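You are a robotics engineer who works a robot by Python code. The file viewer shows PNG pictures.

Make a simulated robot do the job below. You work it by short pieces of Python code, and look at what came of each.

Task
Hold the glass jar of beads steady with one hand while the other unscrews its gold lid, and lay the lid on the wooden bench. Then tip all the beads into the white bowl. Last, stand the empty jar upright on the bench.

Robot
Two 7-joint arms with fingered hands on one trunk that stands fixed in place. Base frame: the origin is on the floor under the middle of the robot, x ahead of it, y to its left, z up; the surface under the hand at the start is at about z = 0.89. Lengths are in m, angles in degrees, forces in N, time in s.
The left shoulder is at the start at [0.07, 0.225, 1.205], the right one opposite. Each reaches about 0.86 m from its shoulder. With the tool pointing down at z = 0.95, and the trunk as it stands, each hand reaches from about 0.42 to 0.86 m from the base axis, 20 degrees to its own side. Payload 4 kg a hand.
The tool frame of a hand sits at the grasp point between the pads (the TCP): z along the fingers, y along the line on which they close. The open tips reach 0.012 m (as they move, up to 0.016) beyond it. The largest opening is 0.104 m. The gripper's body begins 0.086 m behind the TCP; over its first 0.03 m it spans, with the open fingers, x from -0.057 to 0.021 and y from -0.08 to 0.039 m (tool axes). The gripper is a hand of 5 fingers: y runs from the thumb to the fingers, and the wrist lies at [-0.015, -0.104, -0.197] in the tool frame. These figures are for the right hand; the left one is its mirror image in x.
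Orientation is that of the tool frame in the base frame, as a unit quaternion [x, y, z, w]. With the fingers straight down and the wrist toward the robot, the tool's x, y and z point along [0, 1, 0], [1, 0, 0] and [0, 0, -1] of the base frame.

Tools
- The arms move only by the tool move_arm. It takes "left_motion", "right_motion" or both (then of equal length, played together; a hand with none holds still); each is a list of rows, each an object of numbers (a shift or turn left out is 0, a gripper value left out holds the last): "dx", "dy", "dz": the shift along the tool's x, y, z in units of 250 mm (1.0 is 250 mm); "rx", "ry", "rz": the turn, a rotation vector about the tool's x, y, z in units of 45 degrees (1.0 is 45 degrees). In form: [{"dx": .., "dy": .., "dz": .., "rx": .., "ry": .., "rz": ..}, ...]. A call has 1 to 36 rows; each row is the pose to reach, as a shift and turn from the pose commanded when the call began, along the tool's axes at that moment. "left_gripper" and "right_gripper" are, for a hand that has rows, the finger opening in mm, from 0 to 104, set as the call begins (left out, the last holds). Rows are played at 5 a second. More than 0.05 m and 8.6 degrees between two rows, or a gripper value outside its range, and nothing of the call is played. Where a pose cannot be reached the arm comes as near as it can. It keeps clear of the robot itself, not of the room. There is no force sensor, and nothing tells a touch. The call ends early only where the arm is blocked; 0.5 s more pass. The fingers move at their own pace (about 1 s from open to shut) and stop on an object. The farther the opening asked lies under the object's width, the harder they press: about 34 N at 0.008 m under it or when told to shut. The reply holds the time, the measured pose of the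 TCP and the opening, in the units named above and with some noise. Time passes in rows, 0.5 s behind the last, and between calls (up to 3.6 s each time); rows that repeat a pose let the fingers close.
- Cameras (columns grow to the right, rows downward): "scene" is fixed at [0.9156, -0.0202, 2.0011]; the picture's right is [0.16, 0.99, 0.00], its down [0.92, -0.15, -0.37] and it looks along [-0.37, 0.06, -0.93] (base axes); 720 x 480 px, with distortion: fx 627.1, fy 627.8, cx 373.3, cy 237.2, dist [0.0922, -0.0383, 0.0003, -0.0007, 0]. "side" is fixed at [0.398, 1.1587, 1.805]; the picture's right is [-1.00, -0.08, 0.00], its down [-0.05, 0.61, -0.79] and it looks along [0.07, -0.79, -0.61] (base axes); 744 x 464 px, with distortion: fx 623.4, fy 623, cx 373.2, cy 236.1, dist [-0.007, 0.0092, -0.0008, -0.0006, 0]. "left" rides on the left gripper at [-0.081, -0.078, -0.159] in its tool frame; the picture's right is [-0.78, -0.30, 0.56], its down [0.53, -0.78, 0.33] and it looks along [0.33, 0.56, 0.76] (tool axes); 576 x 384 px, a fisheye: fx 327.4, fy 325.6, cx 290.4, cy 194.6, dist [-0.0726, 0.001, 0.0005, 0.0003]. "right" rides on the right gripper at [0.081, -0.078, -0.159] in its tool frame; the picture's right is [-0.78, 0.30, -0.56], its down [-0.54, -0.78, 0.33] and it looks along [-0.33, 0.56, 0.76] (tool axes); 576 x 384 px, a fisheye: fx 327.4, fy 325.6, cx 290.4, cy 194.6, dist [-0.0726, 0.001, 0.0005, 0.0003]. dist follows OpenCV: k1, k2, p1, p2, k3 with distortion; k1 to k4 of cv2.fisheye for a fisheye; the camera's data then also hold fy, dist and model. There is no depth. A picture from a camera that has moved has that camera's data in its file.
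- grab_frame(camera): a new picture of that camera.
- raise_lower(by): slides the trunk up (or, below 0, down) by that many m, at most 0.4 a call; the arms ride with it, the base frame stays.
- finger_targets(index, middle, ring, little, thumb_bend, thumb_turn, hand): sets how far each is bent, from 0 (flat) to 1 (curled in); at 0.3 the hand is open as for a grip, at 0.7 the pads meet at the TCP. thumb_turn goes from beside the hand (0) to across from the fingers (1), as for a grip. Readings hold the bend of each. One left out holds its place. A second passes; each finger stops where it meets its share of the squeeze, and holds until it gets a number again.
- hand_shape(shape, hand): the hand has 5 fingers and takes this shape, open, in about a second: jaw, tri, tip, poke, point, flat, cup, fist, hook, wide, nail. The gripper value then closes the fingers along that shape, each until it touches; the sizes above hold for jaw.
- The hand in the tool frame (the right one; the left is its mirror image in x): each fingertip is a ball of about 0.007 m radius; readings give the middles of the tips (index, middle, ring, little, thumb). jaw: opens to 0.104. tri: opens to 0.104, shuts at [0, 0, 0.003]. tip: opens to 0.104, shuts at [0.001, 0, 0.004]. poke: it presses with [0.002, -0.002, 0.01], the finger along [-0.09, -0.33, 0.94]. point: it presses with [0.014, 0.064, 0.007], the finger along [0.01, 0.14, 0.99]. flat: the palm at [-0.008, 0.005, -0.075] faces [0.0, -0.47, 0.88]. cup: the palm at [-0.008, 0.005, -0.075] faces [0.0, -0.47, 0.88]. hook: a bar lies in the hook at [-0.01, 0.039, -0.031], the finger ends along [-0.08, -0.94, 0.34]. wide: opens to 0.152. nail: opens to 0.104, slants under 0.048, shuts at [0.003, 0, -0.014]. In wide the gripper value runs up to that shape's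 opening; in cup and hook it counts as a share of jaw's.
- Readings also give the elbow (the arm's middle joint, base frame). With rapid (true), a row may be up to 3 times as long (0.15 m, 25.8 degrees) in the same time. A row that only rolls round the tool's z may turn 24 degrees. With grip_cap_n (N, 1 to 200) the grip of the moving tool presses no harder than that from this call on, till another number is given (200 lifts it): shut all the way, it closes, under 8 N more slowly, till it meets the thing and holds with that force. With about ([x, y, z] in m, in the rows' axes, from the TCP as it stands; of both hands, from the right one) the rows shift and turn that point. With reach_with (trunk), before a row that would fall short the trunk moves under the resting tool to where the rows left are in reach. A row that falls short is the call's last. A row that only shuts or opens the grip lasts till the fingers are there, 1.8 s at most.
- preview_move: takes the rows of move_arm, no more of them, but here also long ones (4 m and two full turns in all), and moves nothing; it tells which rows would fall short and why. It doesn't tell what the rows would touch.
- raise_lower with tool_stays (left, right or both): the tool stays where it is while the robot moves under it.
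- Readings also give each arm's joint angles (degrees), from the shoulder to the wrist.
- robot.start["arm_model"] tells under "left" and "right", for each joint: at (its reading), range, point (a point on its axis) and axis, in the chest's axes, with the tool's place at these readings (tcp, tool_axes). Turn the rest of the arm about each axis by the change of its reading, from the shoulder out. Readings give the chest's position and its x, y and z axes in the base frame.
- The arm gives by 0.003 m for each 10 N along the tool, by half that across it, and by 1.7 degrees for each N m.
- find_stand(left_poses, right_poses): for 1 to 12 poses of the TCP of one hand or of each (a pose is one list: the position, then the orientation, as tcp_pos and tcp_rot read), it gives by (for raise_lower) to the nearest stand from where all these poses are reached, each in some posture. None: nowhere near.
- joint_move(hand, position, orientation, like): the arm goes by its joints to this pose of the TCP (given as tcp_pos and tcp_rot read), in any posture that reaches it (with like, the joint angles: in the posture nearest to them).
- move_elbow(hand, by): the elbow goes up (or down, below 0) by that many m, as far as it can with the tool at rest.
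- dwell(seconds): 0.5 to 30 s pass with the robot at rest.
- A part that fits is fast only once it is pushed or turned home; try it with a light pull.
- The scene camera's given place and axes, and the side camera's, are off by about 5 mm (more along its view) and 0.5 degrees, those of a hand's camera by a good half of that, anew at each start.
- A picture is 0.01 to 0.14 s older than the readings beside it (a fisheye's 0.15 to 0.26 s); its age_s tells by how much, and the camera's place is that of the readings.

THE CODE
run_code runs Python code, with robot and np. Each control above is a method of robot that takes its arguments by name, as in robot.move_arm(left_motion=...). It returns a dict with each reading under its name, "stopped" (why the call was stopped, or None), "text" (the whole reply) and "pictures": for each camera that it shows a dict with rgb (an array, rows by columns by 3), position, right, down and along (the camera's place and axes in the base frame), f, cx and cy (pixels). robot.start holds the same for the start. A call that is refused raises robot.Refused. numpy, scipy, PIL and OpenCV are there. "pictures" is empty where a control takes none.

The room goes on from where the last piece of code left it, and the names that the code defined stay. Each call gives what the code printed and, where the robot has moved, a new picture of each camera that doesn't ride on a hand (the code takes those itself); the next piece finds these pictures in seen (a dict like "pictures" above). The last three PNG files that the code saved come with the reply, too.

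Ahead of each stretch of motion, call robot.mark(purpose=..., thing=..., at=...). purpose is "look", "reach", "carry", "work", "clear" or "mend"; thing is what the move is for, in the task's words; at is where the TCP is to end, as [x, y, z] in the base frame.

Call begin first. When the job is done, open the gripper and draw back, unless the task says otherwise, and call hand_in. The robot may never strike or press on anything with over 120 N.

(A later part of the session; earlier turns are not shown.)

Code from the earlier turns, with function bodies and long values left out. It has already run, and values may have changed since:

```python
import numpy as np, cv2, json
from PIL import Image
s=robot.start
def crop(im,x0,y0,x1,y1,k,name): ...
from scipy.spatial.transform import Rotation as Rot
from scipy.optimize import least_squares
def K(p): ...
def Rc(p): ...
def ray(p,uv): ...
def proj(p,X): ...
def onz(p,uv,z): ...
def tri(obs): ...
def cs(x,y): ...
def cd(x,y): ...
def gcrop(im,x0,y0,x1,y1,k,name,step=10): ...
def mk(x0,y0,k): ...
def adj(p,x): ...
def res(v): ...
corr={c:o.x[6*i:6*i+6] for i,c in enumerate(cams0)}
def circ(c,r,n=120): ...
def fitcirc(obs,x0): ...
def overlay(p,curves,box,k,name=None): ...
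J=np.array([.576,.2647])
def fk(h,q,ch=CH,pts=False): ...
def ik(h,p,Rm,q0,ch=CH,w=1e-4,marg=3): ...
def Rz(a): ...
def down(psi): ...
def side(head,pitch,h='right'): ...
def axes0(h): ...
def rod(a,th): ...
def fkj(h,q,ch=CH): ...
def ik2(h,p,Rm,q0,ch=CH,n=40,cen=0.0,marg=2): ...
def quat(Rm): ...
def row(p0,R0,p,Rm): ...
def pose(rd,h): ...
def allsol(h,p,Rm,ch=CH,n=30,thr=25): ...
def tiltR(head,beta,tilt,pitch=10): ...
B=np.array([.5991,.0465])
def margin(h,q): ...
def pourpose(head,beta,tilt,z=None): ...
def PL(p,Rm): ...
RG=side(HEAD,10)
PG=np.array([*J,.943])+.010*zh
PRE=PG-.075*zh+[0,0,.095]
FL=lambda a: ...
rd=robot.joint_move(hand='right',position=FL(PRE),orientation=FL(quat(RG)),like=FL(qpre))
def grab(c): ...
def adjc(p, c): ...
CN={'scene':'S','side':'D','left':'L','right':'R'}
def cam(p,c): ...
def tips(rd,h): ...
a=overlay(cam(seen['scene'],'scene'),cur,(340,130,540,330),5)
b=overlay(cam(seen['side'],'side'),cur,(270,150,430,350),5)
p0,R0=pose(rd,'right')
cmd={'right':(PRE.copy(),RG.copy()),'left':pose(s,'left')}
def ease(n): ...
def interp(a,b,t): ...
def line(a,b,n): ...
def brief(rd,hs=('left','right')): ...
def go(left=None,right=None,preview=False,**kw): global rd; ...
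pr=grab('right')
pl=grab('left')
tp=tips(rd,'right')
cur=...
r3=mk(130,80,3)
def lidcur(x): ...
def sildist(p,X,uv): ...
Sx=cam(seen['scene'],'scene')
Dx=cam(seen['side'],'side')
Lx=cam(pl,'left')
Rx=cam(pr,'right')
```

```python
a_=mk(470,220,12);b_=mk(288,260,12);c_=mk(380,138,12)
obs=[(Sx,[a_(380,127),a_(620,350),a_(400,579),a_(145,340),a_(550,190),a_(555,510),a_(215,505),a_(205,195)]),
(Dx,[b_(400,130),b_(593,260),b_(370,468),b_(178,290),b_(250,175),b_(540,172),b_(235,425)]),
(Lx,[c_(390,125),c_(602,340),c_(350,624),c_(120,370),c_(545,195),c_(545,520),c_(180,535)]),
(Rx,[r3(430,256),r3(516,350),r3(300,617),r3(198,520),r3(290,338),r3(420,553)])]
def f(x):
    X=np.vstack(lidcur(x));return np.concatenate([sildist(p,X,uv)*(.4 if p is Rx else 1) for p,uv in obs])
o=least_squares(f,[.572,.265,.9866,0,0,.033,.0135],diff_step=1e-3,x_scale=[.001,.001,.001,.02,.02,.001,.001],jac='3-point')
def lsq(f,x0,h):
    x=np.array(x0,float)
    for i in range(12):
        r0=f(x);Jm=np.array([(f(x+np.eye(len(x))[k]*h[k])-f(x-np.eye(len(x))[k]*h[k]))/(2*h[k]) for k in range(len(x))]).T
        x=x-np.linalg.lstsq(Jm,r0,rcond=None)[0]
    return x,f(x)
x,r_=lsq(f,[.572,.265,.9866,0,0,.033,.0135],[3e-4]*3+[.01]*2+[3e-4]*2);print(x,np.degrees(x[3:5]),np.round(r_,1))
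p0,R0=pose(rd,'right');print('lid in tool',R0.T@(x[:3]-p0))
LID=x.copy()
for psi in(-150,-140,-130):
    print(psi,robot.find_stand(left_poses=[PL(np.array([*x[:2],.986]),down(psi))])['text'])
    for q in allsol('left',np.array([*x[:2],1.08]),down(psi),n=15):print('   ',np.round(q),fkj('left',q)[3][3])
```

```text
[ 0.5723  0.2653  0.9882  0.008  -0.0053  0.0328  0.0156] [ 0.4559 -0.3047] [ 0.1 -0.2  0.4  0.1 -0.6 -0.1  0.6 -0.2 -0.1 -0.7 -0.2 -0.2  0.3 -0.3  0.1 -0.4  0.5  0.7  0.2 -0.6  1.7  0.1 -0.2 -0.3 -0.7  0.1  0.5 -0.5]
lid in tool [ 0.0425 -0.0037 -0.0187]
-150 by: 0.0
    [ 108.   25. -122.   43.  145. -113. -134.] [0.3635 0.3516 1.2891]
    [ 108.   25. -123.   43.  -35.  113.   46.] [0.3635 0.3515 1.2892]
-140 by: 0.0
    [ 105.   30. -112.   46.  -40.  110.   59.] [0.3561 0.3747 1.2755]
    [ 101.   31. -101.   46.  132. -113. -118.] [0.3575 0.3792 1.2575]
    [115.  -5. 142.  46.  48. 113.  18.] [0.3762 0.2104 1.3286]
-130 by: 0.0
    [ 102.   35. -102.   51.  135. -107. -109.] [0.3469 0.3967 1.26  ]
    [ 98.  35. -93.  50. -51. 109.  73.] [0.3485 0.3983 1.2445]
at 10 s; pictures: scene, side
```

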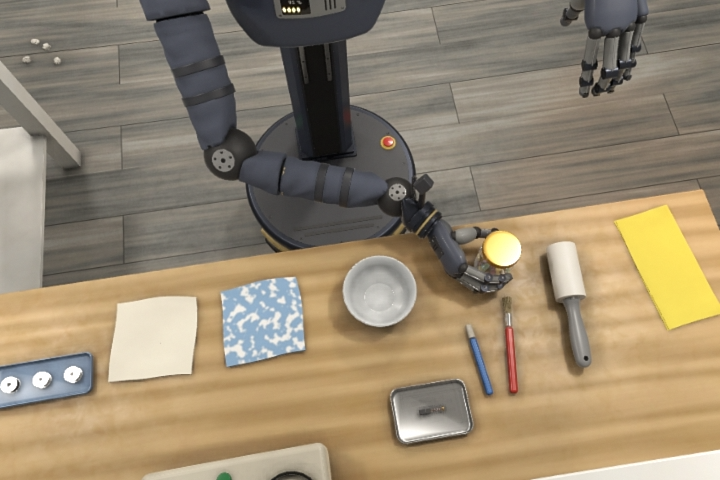

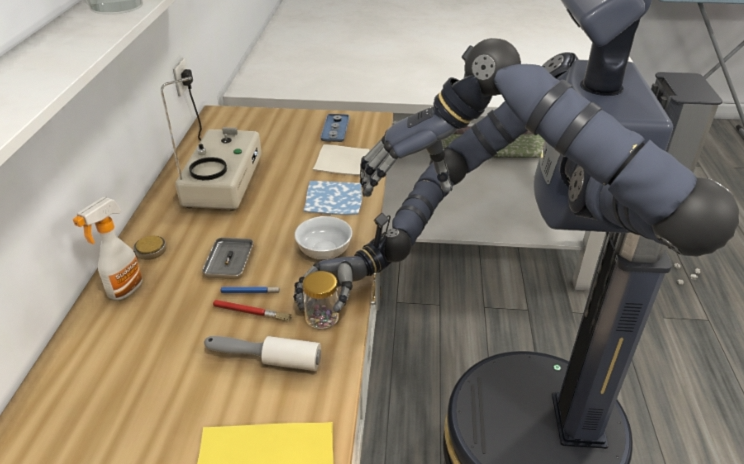

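```python
LC=np.array([.5723,.2653])
HOV=np.array([.565,.28,1.11]);RH=down(-125)
ql,e=ik2('left',HOV,RH,[100,36,-100,55,132,-105,-104]);print(ql,e)
robot.mark(purpose='reach',thing='gold lid',at=[.5723,.2653,.985])
rd=robot.hand_shape(shape='tri',hand='left');print(rd['left_fingertips'],rd['left_bend'])
rd=robot.joint_move(hand='left',position=FL(HOV),orientation=FL(quat(RH)),like=FL(ql))
cmd['left']=(HOV.copy(),RH.copy())
print(rd['text']);brief(rd)
pl=grab('left');pr=grab('right')
cur=[(c,(255,0,0)) for c in lidcur(LID)]+[(tips(rd,'left'),(0,255,0))]
overlay(cam(pl,'left'),cur,(0,0,576,384),2,'a.png')
overlay(cam(pr,'right'),cur,(0,0,576,384),2,'b.png')
```

```text
[ 103.7057   38.181   -98.036    52.6752  134.5284 -107.9242 -102.6699] 2.6949980698456578e-05
[[-0.0086, 0.0582, 0.0034], [0.0094, 0.0591, 0.0045], [0.0253, -0.0073, -0.0514], [0.0359, -0.0097, -0.0545], [-0.0001, -0.0594, 0.0023]] [0.31, 0.3, 0.93, 0.92, 0.3, 0.97]
clock: 15.2
left_tcp_pos: [0.5649, 0.2805, 1.1096]
left_tcp_rot: [0.954, -0.301, -0.002, 0.0]
left_finger_gap: 0.1021
left_shape: tri
left_bend: [0.31, 0.3, 0.95, 0.96, 0.3, 0.97]
left_fingertips: [[-0.0086, 0.0582, 0.0034], [0.0094, 0.0591, 0.0045], [0.0247, -0.0074, -0.0551], [0.0373, -0.0073, -0.0619], [0.0001, -0.0598, 0.0024]]
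left_joint angles: [101.9, 38.3, -94.2, 52.7, 131.9, -109.0, -101.7]
left_elbow: [0.3374, 0.4118, 1.2632]
right_tcp_pos: [0.5779, 0.2754, 0.9433]
right_tcp_rot: [0.593, 0.484, 0.5, -0.404]
right_finger_gap: 0.0485
right_shape: jaw
right_bend: [0.51, 0.49, 0.48, 0.49, 0.55, 1.0]
right_fingertips: [[0.0051, 0.0322, 0.0038], [-0.0111, 0.0334, 0.005], [-0.0276, 0.0363, -0.0005], [-0.0422, 0.0373, -0.0122], [-0.0006, -0.0344, 0.0032]]
right_joint angles: [48.9, -3.9, -79.5, 69.5, -32.9, -30.2, 167.0]
right_elbow: [0.3193, -0.1825, 0.9919]
trunk travel left (down, up): [-0.7, 0.24]
chest position: [-0.0004, 0.0019, 1.2075]
chest axes: [[1.0, 0.0, 0.0], [0.0, 1.0, -0.0004], [0.0, 0.0004, 1.0]]
clock 15.2 stopped None chest [-0.0004, 0.0019, 1.2075]
left [0.5649 0.2805 1.1096] err mm [-0.1  0.5 -0.4] rot err [ 0.1  0.2 -0. ] gap 0.1021 tri q [101.9, 38.3, -94.2, 52.7, 131.9, -109.0, -101.7]
   tips [[-0.0086, 0.0582, 0.0034], [0.0094, 0.0591, 0.0045], [0.0247, -0.0074, -0.0551], [0.0373, -0.0073, -0.0619], [0.0001, -0.0598, 0.0024]] bend [0.31, 0.3, 0.95, 0.96, 0.3, 0.97]
right [0.5779 0.2754 0.9433] err mm [-0.2  0.9  0.3] rot err [-0.  -0.3  0.2] gap 0.0485 jaw q [48.9, -3.9, -79.5, 69.5, -32.9, -30.2, 167.0]
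   tips [[0.0051, 0.0322, 0.0038], [-0.0111, 0.0334, 0.005], [-0.0276, 0.0363, -0.0005], [-0.0422, 0.0373, -0.0122], [-0.0006, -0.0344, 0.0032]] bend [0.51, 0.49, 0.48, 0.49, 0.55, 1.0]
at 15 s; pictures: scene, side, a.png, b.png
```

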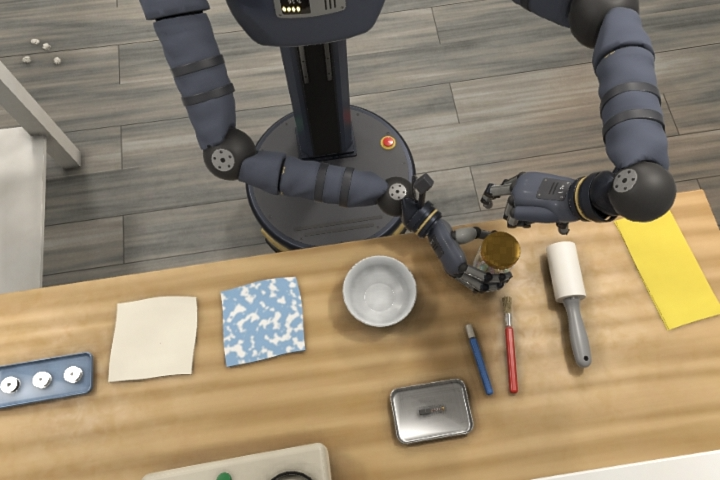

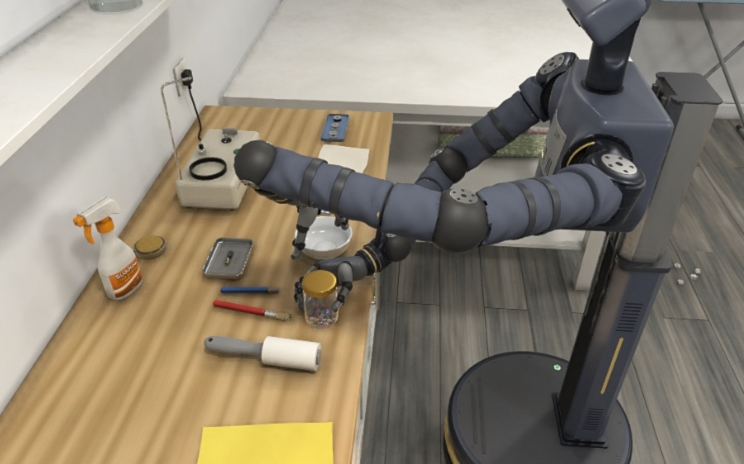

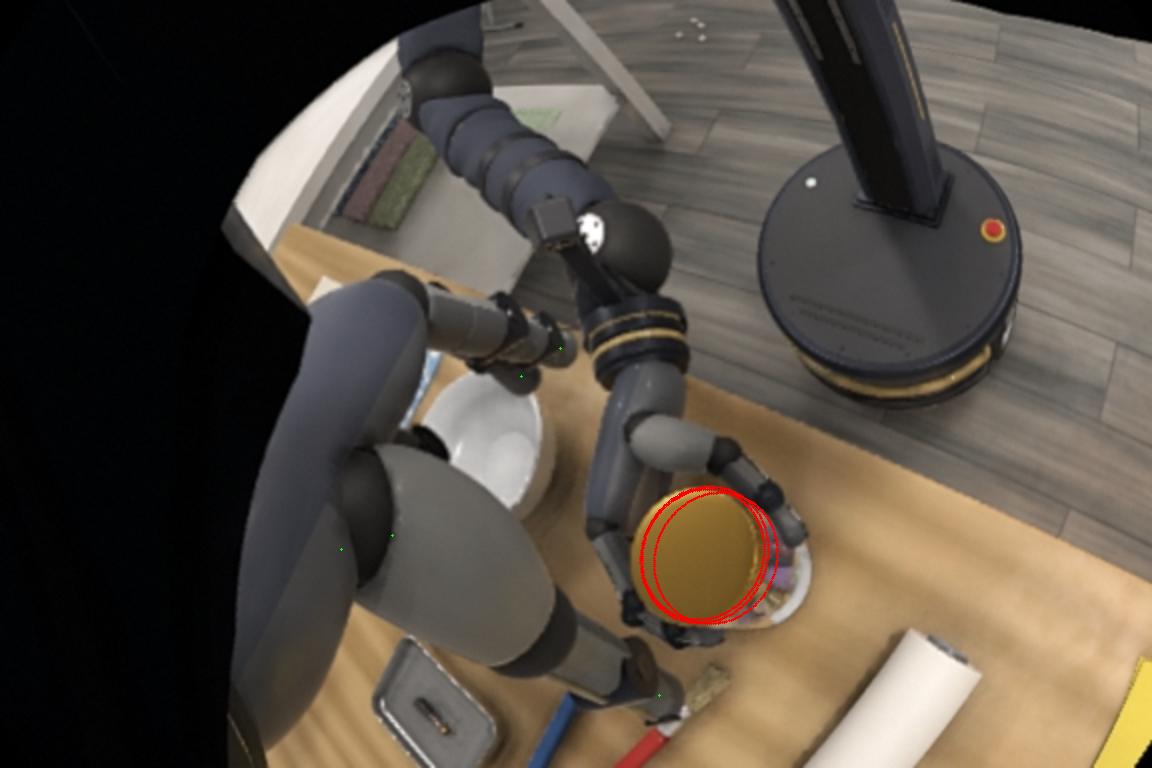

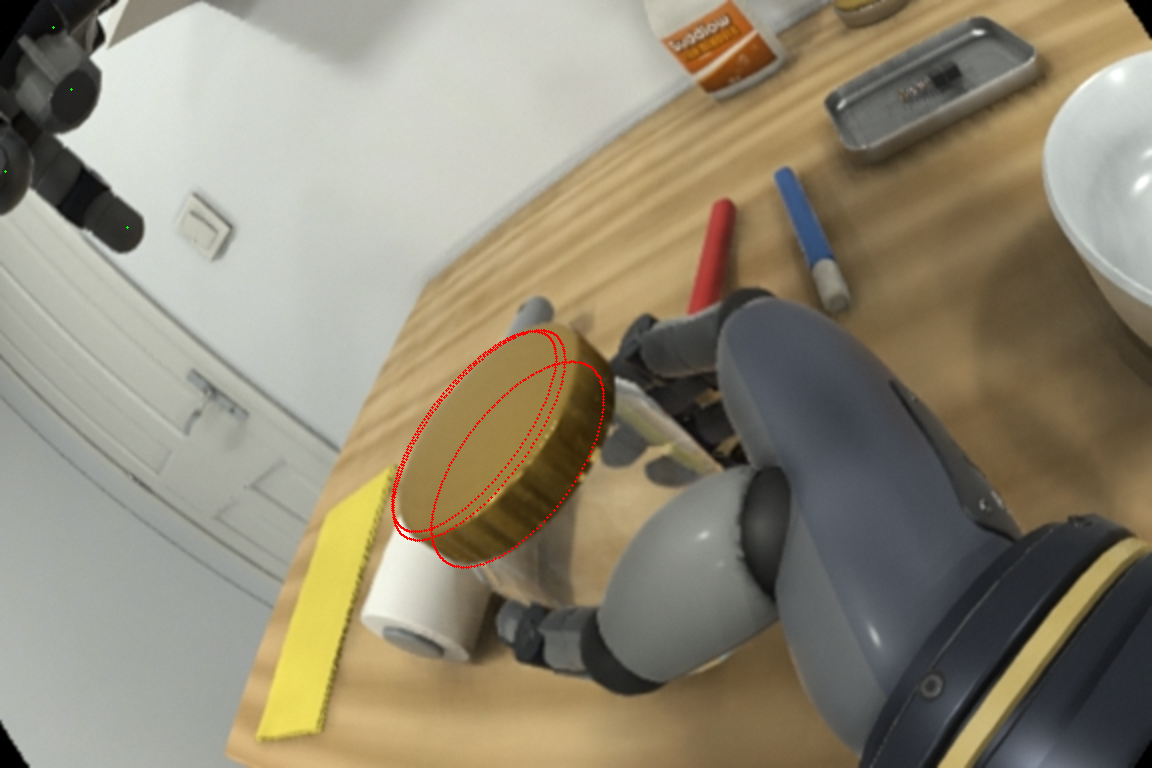

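```python
Sx=cam(seen['scene'],'scene');Dx=cam(seen['side'],'side');Lx=cam(pl,'left');Rx=cam(pr,'right')
gcrop(Lx['rgb'],280,210,420,340,7,'a.png',10);gcrop(Rx['rgb'],180,140,380,360,5,'b.png',10)
a=overlay(Sx,[],(470,220,535,298),10);b=overlay(Dx,[],(288,260,358,338),10);Image.fromarray(np.hstack([a,b])).save('c.png')
```

```text
at 15 s; pictures: a.png, b.png, c.png
```

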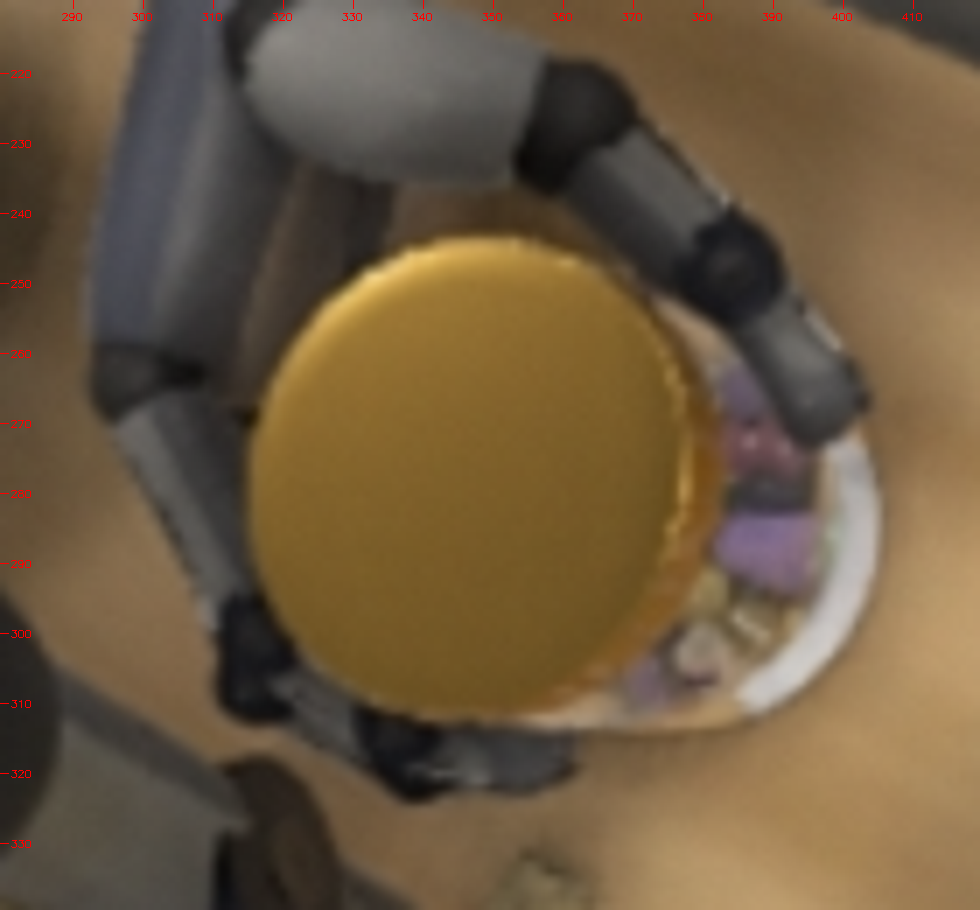

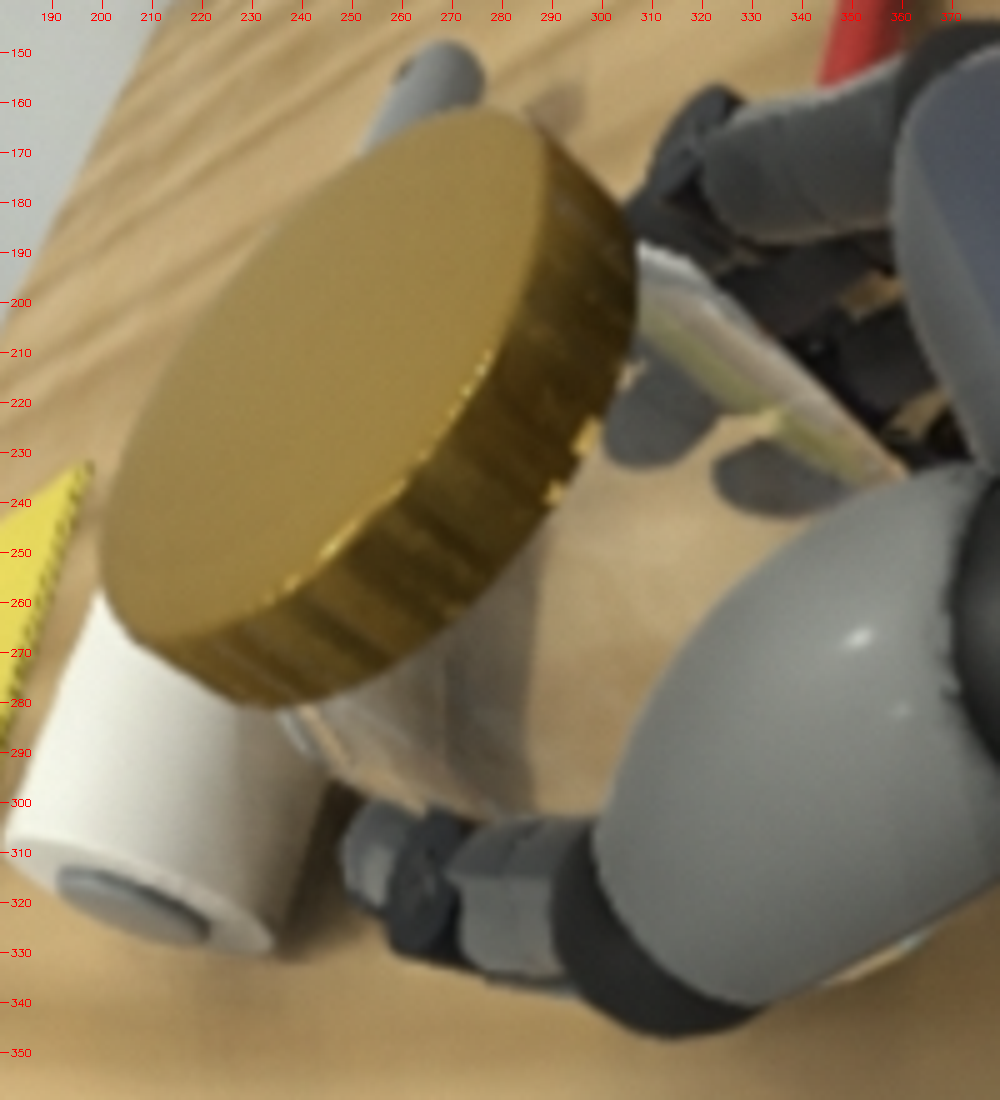

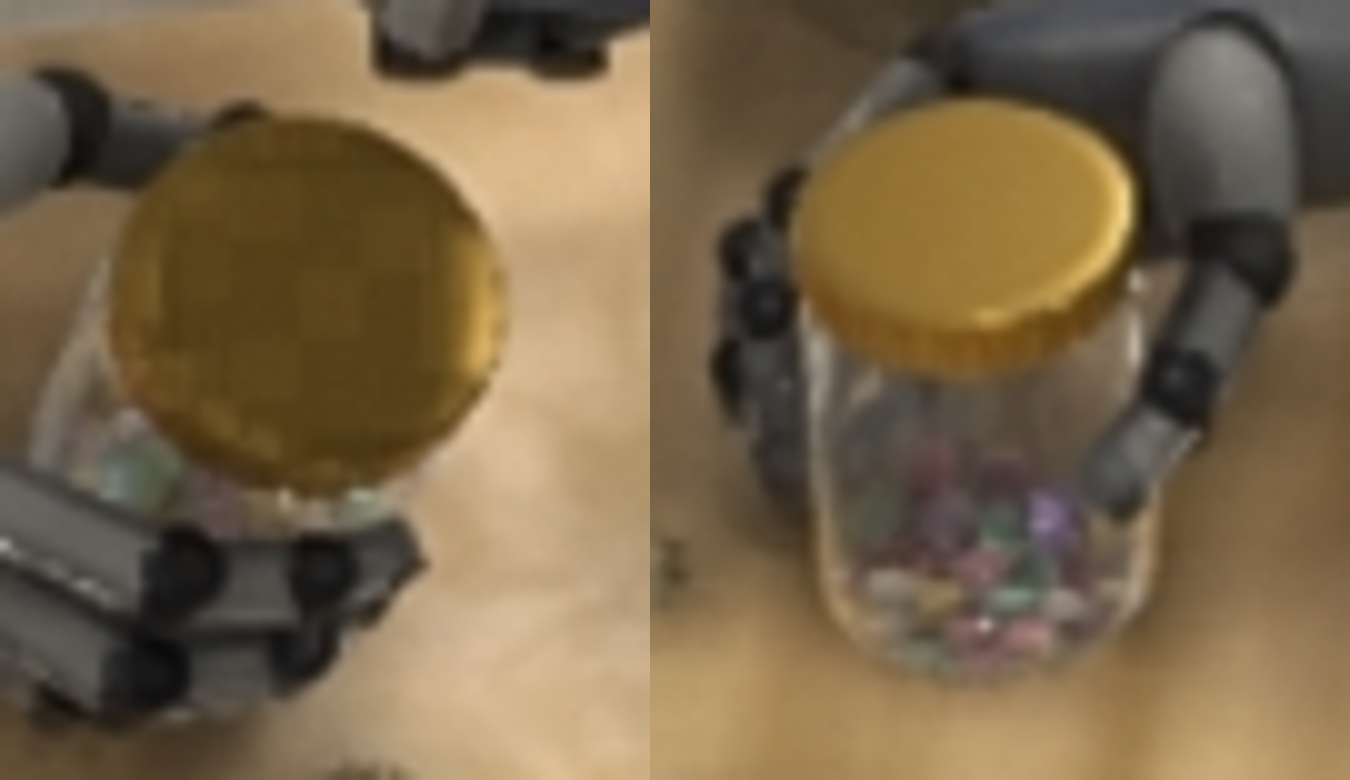

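```python
a_=mk(280,210,7);b_=mk(180,140,5);c_=mk(470,220,10);d_=lambda x,y:mk(288,260,10)(x-650,y)
obs=[(Lx,[a_(480,234),a_(247,490),a_(470,720),a_(723,460),a_(310,320),a_(660,305),a_(300,660),a_(660,645)]),
(Rx,[b_(490,108),b_(638,290),b_(270,709),b_(99,540),b_(220,290),b_(480,595),b_(565,150),b_(150,655)]),
(Sx,[c_(300,116),c_(508,305),c_(320,498),c_(108,310),c_(450,175),c_(165,170)]),
(Dx,[d_(985,98),d_(1140,205),d_(960,376),d_(792,240)])]
x,r_=lsq(f,LID,[3e-4]*3+[.01]*2+[3e-4]*2);print(x,np.degrees(x[3:5]),np.round(r_,1))
LID=x.copy();p0,R0=pose(rd,'right');print('lid in tool',R0.T@(x[:3]-p0))
for n,ob in {'thumb mcp':[(Lx,a_(577,125)),(Dx,d_(1240,255)),(Sx,c_(72,115)),(Rx,b_(630,930))],'thumb ip':[(Lx,a_(732,268)),(Dx,d_(1180,385)),(Rx,b_(430,880))],'idx pip':[(Lx,a_(255,660)),(Sx,c_(185,575)),(Rx,b_(700,150)),(Dx,d_(790,200))],'idx mcp':[(Lx,a_(145,380)),(Dx,d_(950,65))],'thenar':[(Lx,a_(400,90)),(Dx,d_(1222,130))]}.items():
    X,e=tri(ob);print(n,X,'r',np.linalg.norm(X[:2]-x[:2]).round(4),np.round(e,1).tolist(),'tool',R0.T@(X-p0))
LC=x[:2].copy()
for a0,a1 in((-140,130),(-150,140),(-165,140)):
    print(a0,a1,go(left=[(np.array([*LC,.985]),down(a)) for a in np.linspace(a0,a1,20)],preview=True))
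```

```text
[ 0.5743  0.2617  0.988   0.0045 -0.0384  0.0336  0.0141] [ 0.2569 -2.1994] [ 0.2 -0.4 -0.1  1.8 -0.7  0.8 -1.6  0.3  1.5 -0.1 -1.  -0.4  1.2 -0.5  0.6 -1.4 -0.1 -0.6  0.4  1.  -0.7  0.7  0.3 -0.6 -0.3  0.3]
lid in tool [ 0.0416 -0.0005 -0.0217]
thumb mcp [0.5227 0.2365 0.9542] r 0.0574 [[1.6, -0.7], [0.3, 0.3], [-0.5, -0.2], [0.5, -6.3]] tool [ 0.0025 -0.0461 -0.0505]
thumb ip [0.5321 0.2683 0.9497] r 0.0427 [[1.3, -0.3], [-0.2, -0.4], [1.2, -0.8]] tool [ 0.0037 -0.0433 -0.0172]
idx pip [0.6151 0.2354 0.9616] r 0.0485 [[2.4, -2.4], [-0.0, 0.9], [-1.0, -3.7], [-0.3, 0.1]] tool [ 0.0124  0.0447 -0.0342]
idx mcp [0.5894 0.1936 0.9638] r 0.0697 [[0.4, -0.9], [-0.5, -0.0]] tool [ 0.0066  0.0281 -0.0801]
thenar [0.5307 0.2097 0.964 ] r 0.0678 [[0.0, -0.8], [-0.4, 0.1]] tool [ 0.0078 -0.0327 -0.0764]
-140 130 left hand would fall short: row 15, 16, 17, 18, 19, 20 (row 15: joint 6, 7 at its end (1 is at the shoulder); short by 0.002 m and 102.0 degrees; another posture of the arm reaches the last pose; with reach_with the robot looks for a place from which the rows are in reach)
left fingertips at the last pose, as now bent (base frame): [[0.543, 0.311, 0.982], [0.529, 0.301, 0.981], [0.56, 0.24, 1.04], [0.551, 0.232, 1.047], [0.613, 0.216, 0.983]]
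-150 140 left hand would fall short: row 15, 16, 17, 18, 19, 20 (row 15: joint 6, 7 at its end (1 is at the shoulder); short by 0.001 m and 97.0 degrees; another posture of the arm reaches the last pose; with reach_with the robot looks for a place from which the rows are in reach)
left fingertips at the last pose, as now bent (base frame): [[0.535, 0.305, 0.982], [0.523, 0.293, 0.981], [0.564, 0.238, 1.04], [0.557, 0.228, 1.047], [0.62, 0.223, 0.983]]
-165 140 left hand would fall short: row 15, 16, 17, 18, 19, 20 (row 15: joint 6, 7 at its end (1 is at the shoulder); short by 0.002 m and 102.0 degrees; another posture of the arm reaches the last pose; with reach_with the robot looks for a place from which the rows are in reach)
left fingertips at the last pose, as now bent (base frame): [[0.535, 0.305, 0.982], [0.523, 0.293, 0.981], [0.564, 0.238, 1.04], [0.557, 0.228, 1.047], [0.62, 0.223, 0.983]]
at 15 s; pictures: scene, side
```

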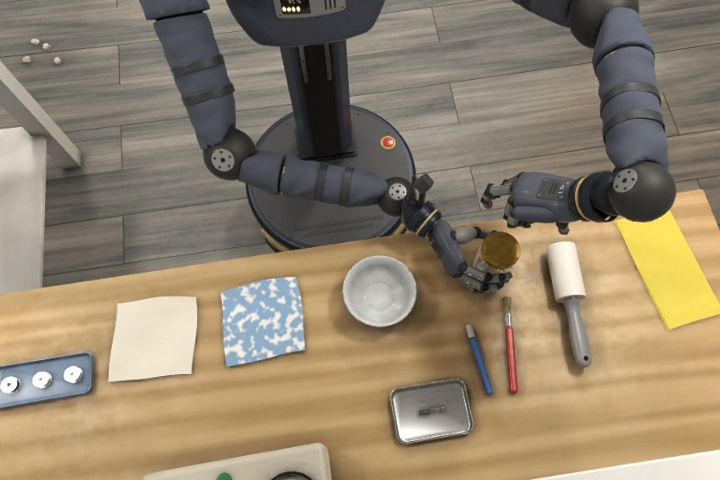

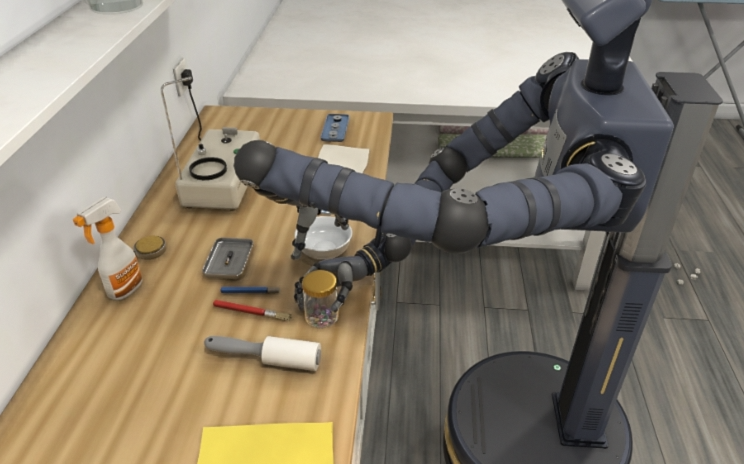

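```python
def rows(c,seq):
    out=[];prev=np.zeros(3)
    for p,Rm in seq:
        dp=c[1].T@(p-c[0])/.25;rv=Rot.from_matrix(c[1].T@Rm).as_rotvec();n=np.linalg.norm(rv)
        if n>1e-6:
            alt=rv*(n-2*np.pi)/n
            if np.linalg.norm(alt-prev)<np.linalg.norm(rv-prev):rv=alt
        prev=rv;v=rv/(np.pi/4)
        out.append(dict(dx=float(dp[0]),dy=float(dp[1]),dz=float(dp[2]),rx=float(v[0]),ry=float(v[1]),rz=float(v[2])))
    return out
def go(left=None,right=None,preview=False,**kw):
    global rd
    a={}
    for h,seq in(('left',left),('right',right)):
        if seq is not None:a[h+'_motion']=rows(cmd[h],seq)
    if preview: return robot.preview_move(**a)['text']
    rd=robot.move_arm(**a,**kw)
    for h,seq in(('left',left),('right',right)):
        if seq is not None:cmd[h]=(seq[-1][0].copy(),seq[-1][1].copy())
    ex=[ln for ln in rd['text'].split('\n') if not ln.startswith(('left_','right_','chest','trunk','clock'))]
    if ex:print(ex)
    return rd
for a0,a1 in((-140,130),(-150,140),(-165,150),(-180,140)):
    print(a0,a1,go(left=[(np.array([*LC,.985]),down(a)) for a in np.linspace(a0,a1,30)],preview=True).split('\n')[0])
```

```text
-140 130 every row is in reach
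-150 140 every row is in reach
-165 150 every row is in reach
-180 140 every row is in reach
at 15 s; pictures: scene, side
```

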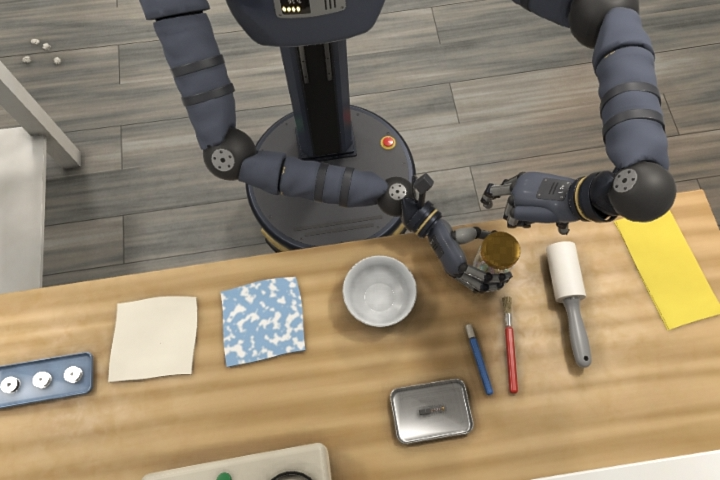

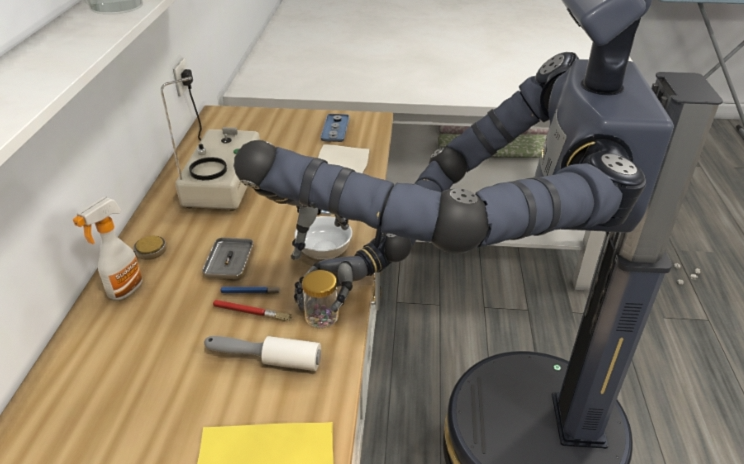

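```python
LC=np.array([.5739,.2619]);ZL=.9845;PSI0=-170
a=cmd['left'];seq=[]
n=11
for k in range(1,n+1):
    t=k/n;u=min(1,t/.75);u=u*u*(3-2*u);v=t*t*(3-2*t)
    seq.append((np.r_[a[0][:2]+(LC-a[0][:2])*u,a[0][2]+(ZL-a[0][2])*v],down(-125+(PSI0+125)*(.5*u+.5*v))))
print(go(left=seq,preview=True).split('\n')[0])
go(left=seq,left_gripper=88);brief(rd)
def views(box_l=(180,150,480,384),box_r=(100,60,440,384),extra=[]):
    global pl,pr
    pl=grab('left');pr=grab('right')
    cur=[(c[::4],(255,0,0)) for c in lidcur(LID)[1:]]+[(tips(rd,'left'),(0,255,0))]+extra
    overlay(cam(pl,'left'),cur,box_l,4,'a.png')
    overlay(cam(pr,'right'),cur,box_r,3,'b.png')
views()
```

```text
every row is in reach
["left joints allow a turn about the tool's z of: [20.0, -140.0]"]
clock 17.7 stopped None chest [0.0007, -0.0009, 1.2102]
left [0.5733 0.2619 0.9855] err mm [-0.6  0.   1. ] rot err [-0.2 -0.1  0.3] gap 0.0891 tri q [93.3, 23.8, -106.8, 42.8, 121.5, -114.3, -149.7]
   tips [[-0.0079, 0.0509, 0.0038], [0.0093, 0.0503, 0.0034], [0.0247, -0.0074, -0.0551], [0.0361, -0.0079, -0.062], [-0.0007, -0.052, 0.0032]] bend [0.36, 0.36, 0.95, 0.96, 0.36, 0.98]
right [0.5776 0.2752 0.9422] err mm [-0.5  0.7 -0.8] rot err [-0.  -0.3  0.2] gap 0.0485 jaw q [48.6, -4.0, -79.3, 69.1, -33.6, -29.8, 167.3]
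   tips [[0.0051, 0.0322, 0.0038], [-0.0111, 0.0334, 0.005], [-0.0276, 0.0363, -0.0005], [-0.0422, 0.0373, -0.0122], [0.0004, -0.0346, 0.0025]] bend [0.51, 0.49, 0.48, 0.49, 0.55, 1.0]
at 18 s; pictures: scene, side, a.png, b.png
```

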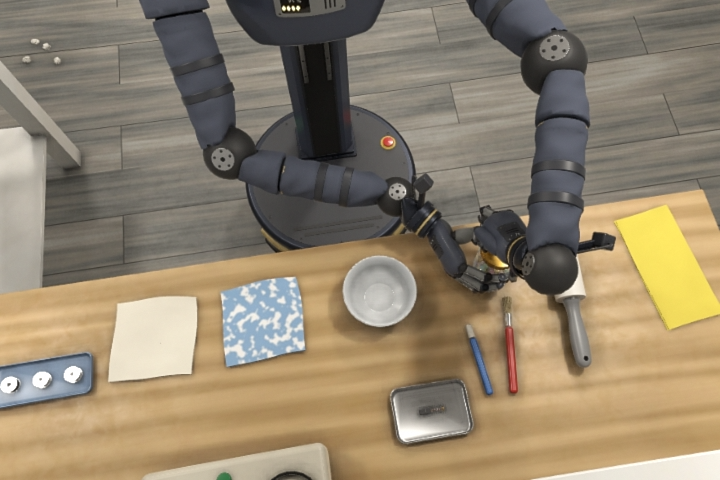

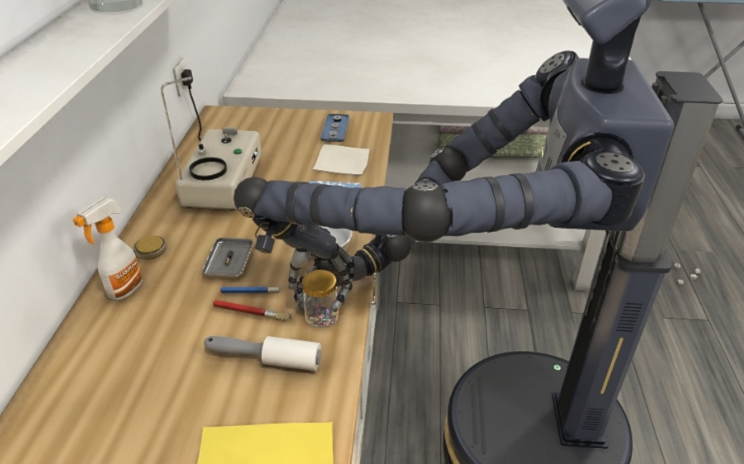

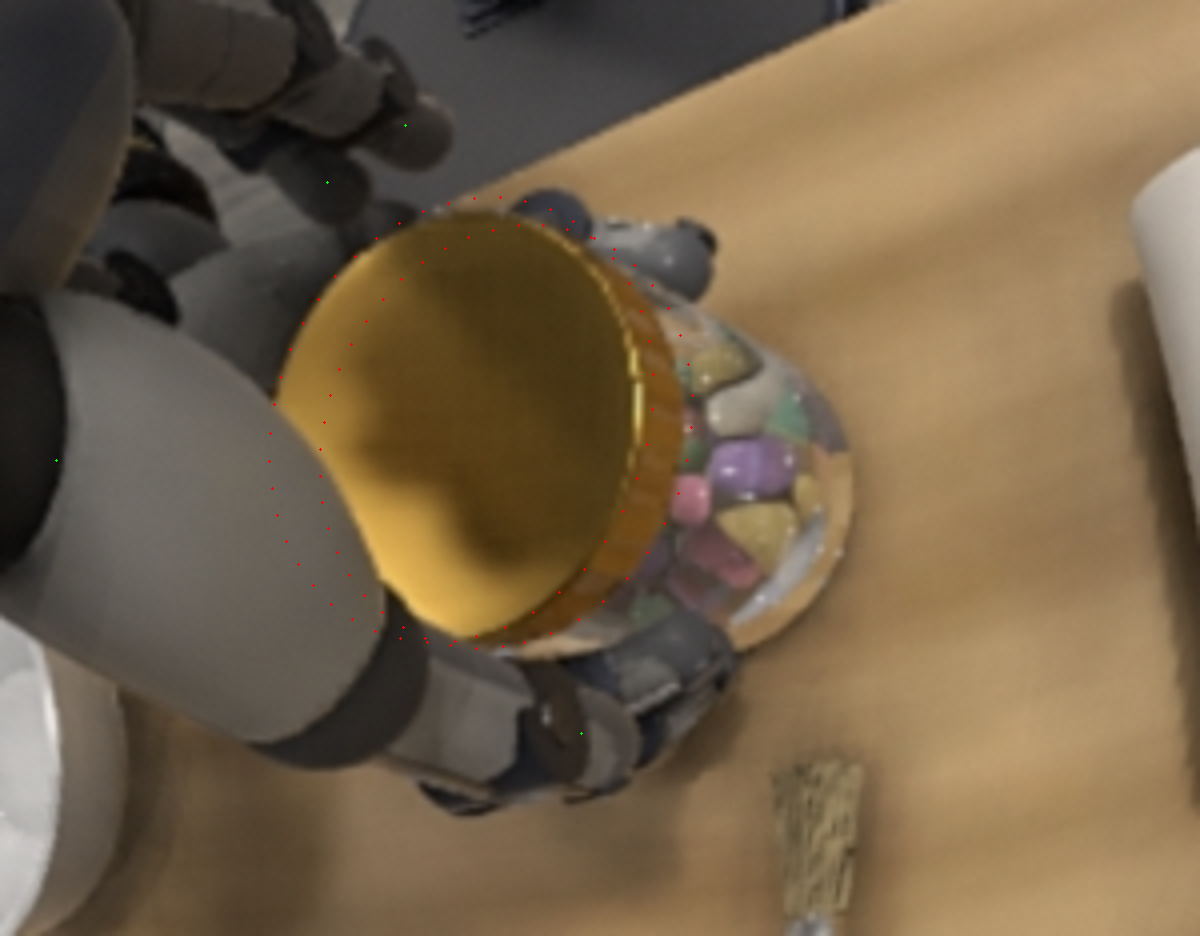

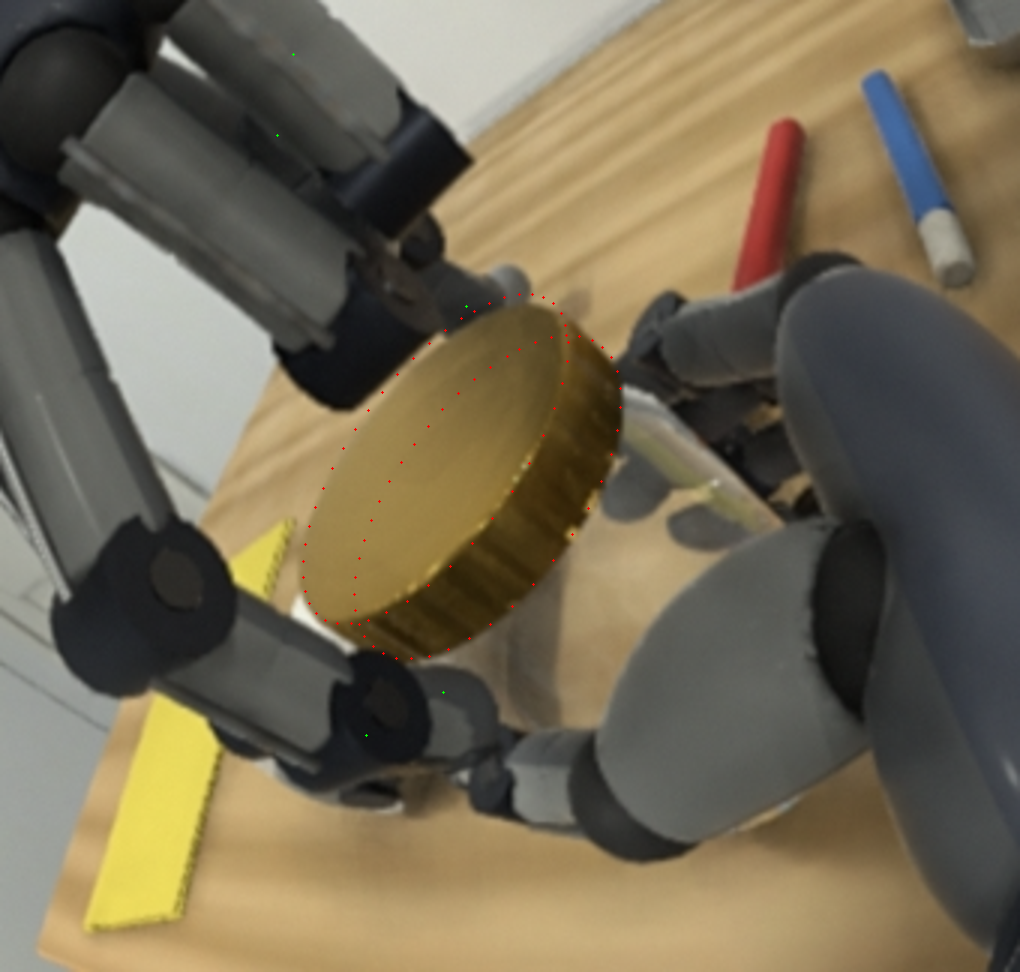

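```python
ZL=.984
go(left=[(np.array([*LC,ZL]),down(PSI0))],left_gripper=0);brief(rd)
pl0=grab('left');pr0=grab('right');sd0=grab('side')
robot.mark(purpose='work',thing='unscrew the gold lid',at=[*FL(LC),ZL])
angs=PSI0+np.cumsum([2,4,6,7,8,8,8,8,8,8,8,8,8,6,3])
go(left=[(np.array([*LC,ZL+.0006*(a-PSI0)/100]),down(a)) for a in angs]);brief(rd)
views()
sd=grab('side')
Image.fromarray(np.hstack([overlay(sd0,[],(280,250,370,340),8),overlay(sd,[],(280,250,370,340),8)])).save('c.png')
```

```text
["left joints allow a turn about the tool's z of: [20.0, -310.0]"]
clock 19.4 stopped None chest [0.0006, -0.0009, 1.2102]
left [0.5733 0.262  0.9855] err mm [-0.6  0.1  1.5] rot err [-0.1 -0.2  0.3] gap 0.06 tri q [93.3, 23.8, -106.8, 42.8, 121.5, -114.2, -149.6]
   tips [[-0.0072, 0.0349, 0.0045], [0.0085, 0.0365, 0.0039], [0.0255, -0.0072, -0.0558], [0.0361, -0.0079, -0.062], [0.0006, -0.0389, 0.0026]] bend [0.48, 0.48, 0.96, 0.97, 0.46, 0.99]
right [0.5775 0.2752 0.9423] err mm [-0.6  0.7 -0.7] rot err [-0.  -0.3  0.2] gap 0.0484 jaw q [48.6, -4.0, -79.3, 69.1, -33.6, -29.9, 167.3]
   tips [[0.0051, 0.0322, 0.0038], [-0.0111, 0.0334, 0.005], [-0.0276, 0.0363, -0.0005], [-0.0422, 0.0373, -0.0122], [0.0004, -0.0346, 0.0025]] bend [0.51, 0.49, 0.48, 0.49, 0.55, 1.0]
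["left joints allow a turn about the tool's z of: [120.0, -210.0]"]
clock 22.8 stopped None chest [0.0005, 0.0013, 1.209]
left [0.572  0.2576 0.9866] err mm [-1.9 -4.3  2. ] rot err [-0.4  0.3 -0.1] gap 0.047 tri q [98.2, 55.3, -107.1, 84.1, 126.1, -55.3, -54.5]
   tips [[-0.009, 0.035, 0.0046], [0.01, 0.0358, 0.0049], [0.025, -0.0044, -0.0654], [0.0372, -0.0061, -0.0696], [-0.0049, -0.0352, 0.0036]] bend [0.48, 0.48, 1.0, 1.0, 0.55, 0.97]
right [0.5766 0.2802 0.9432] err mm [-1.5  5.7  0.2] rot err [-0.3  0.1  0.6] gap 0.0445 jaw q [48.9, -4.6, -79.5, 68.2, -33.3, -29.3, 167.3]
   tips [[0.0056, 0.0298, 0.003], [-0.0114, 0.0287, 0.0032], [-0.0295, 0.0306, 0.0], [-0.0427, 0.0361, -0.0122], [0.0016, -0.028, 0.001]] bend [0.54, 0.54, 0.52, 0.5, 0.5, 1.0]
at 23 s; pictures: scene, side, a.png, b.png, c.png
```

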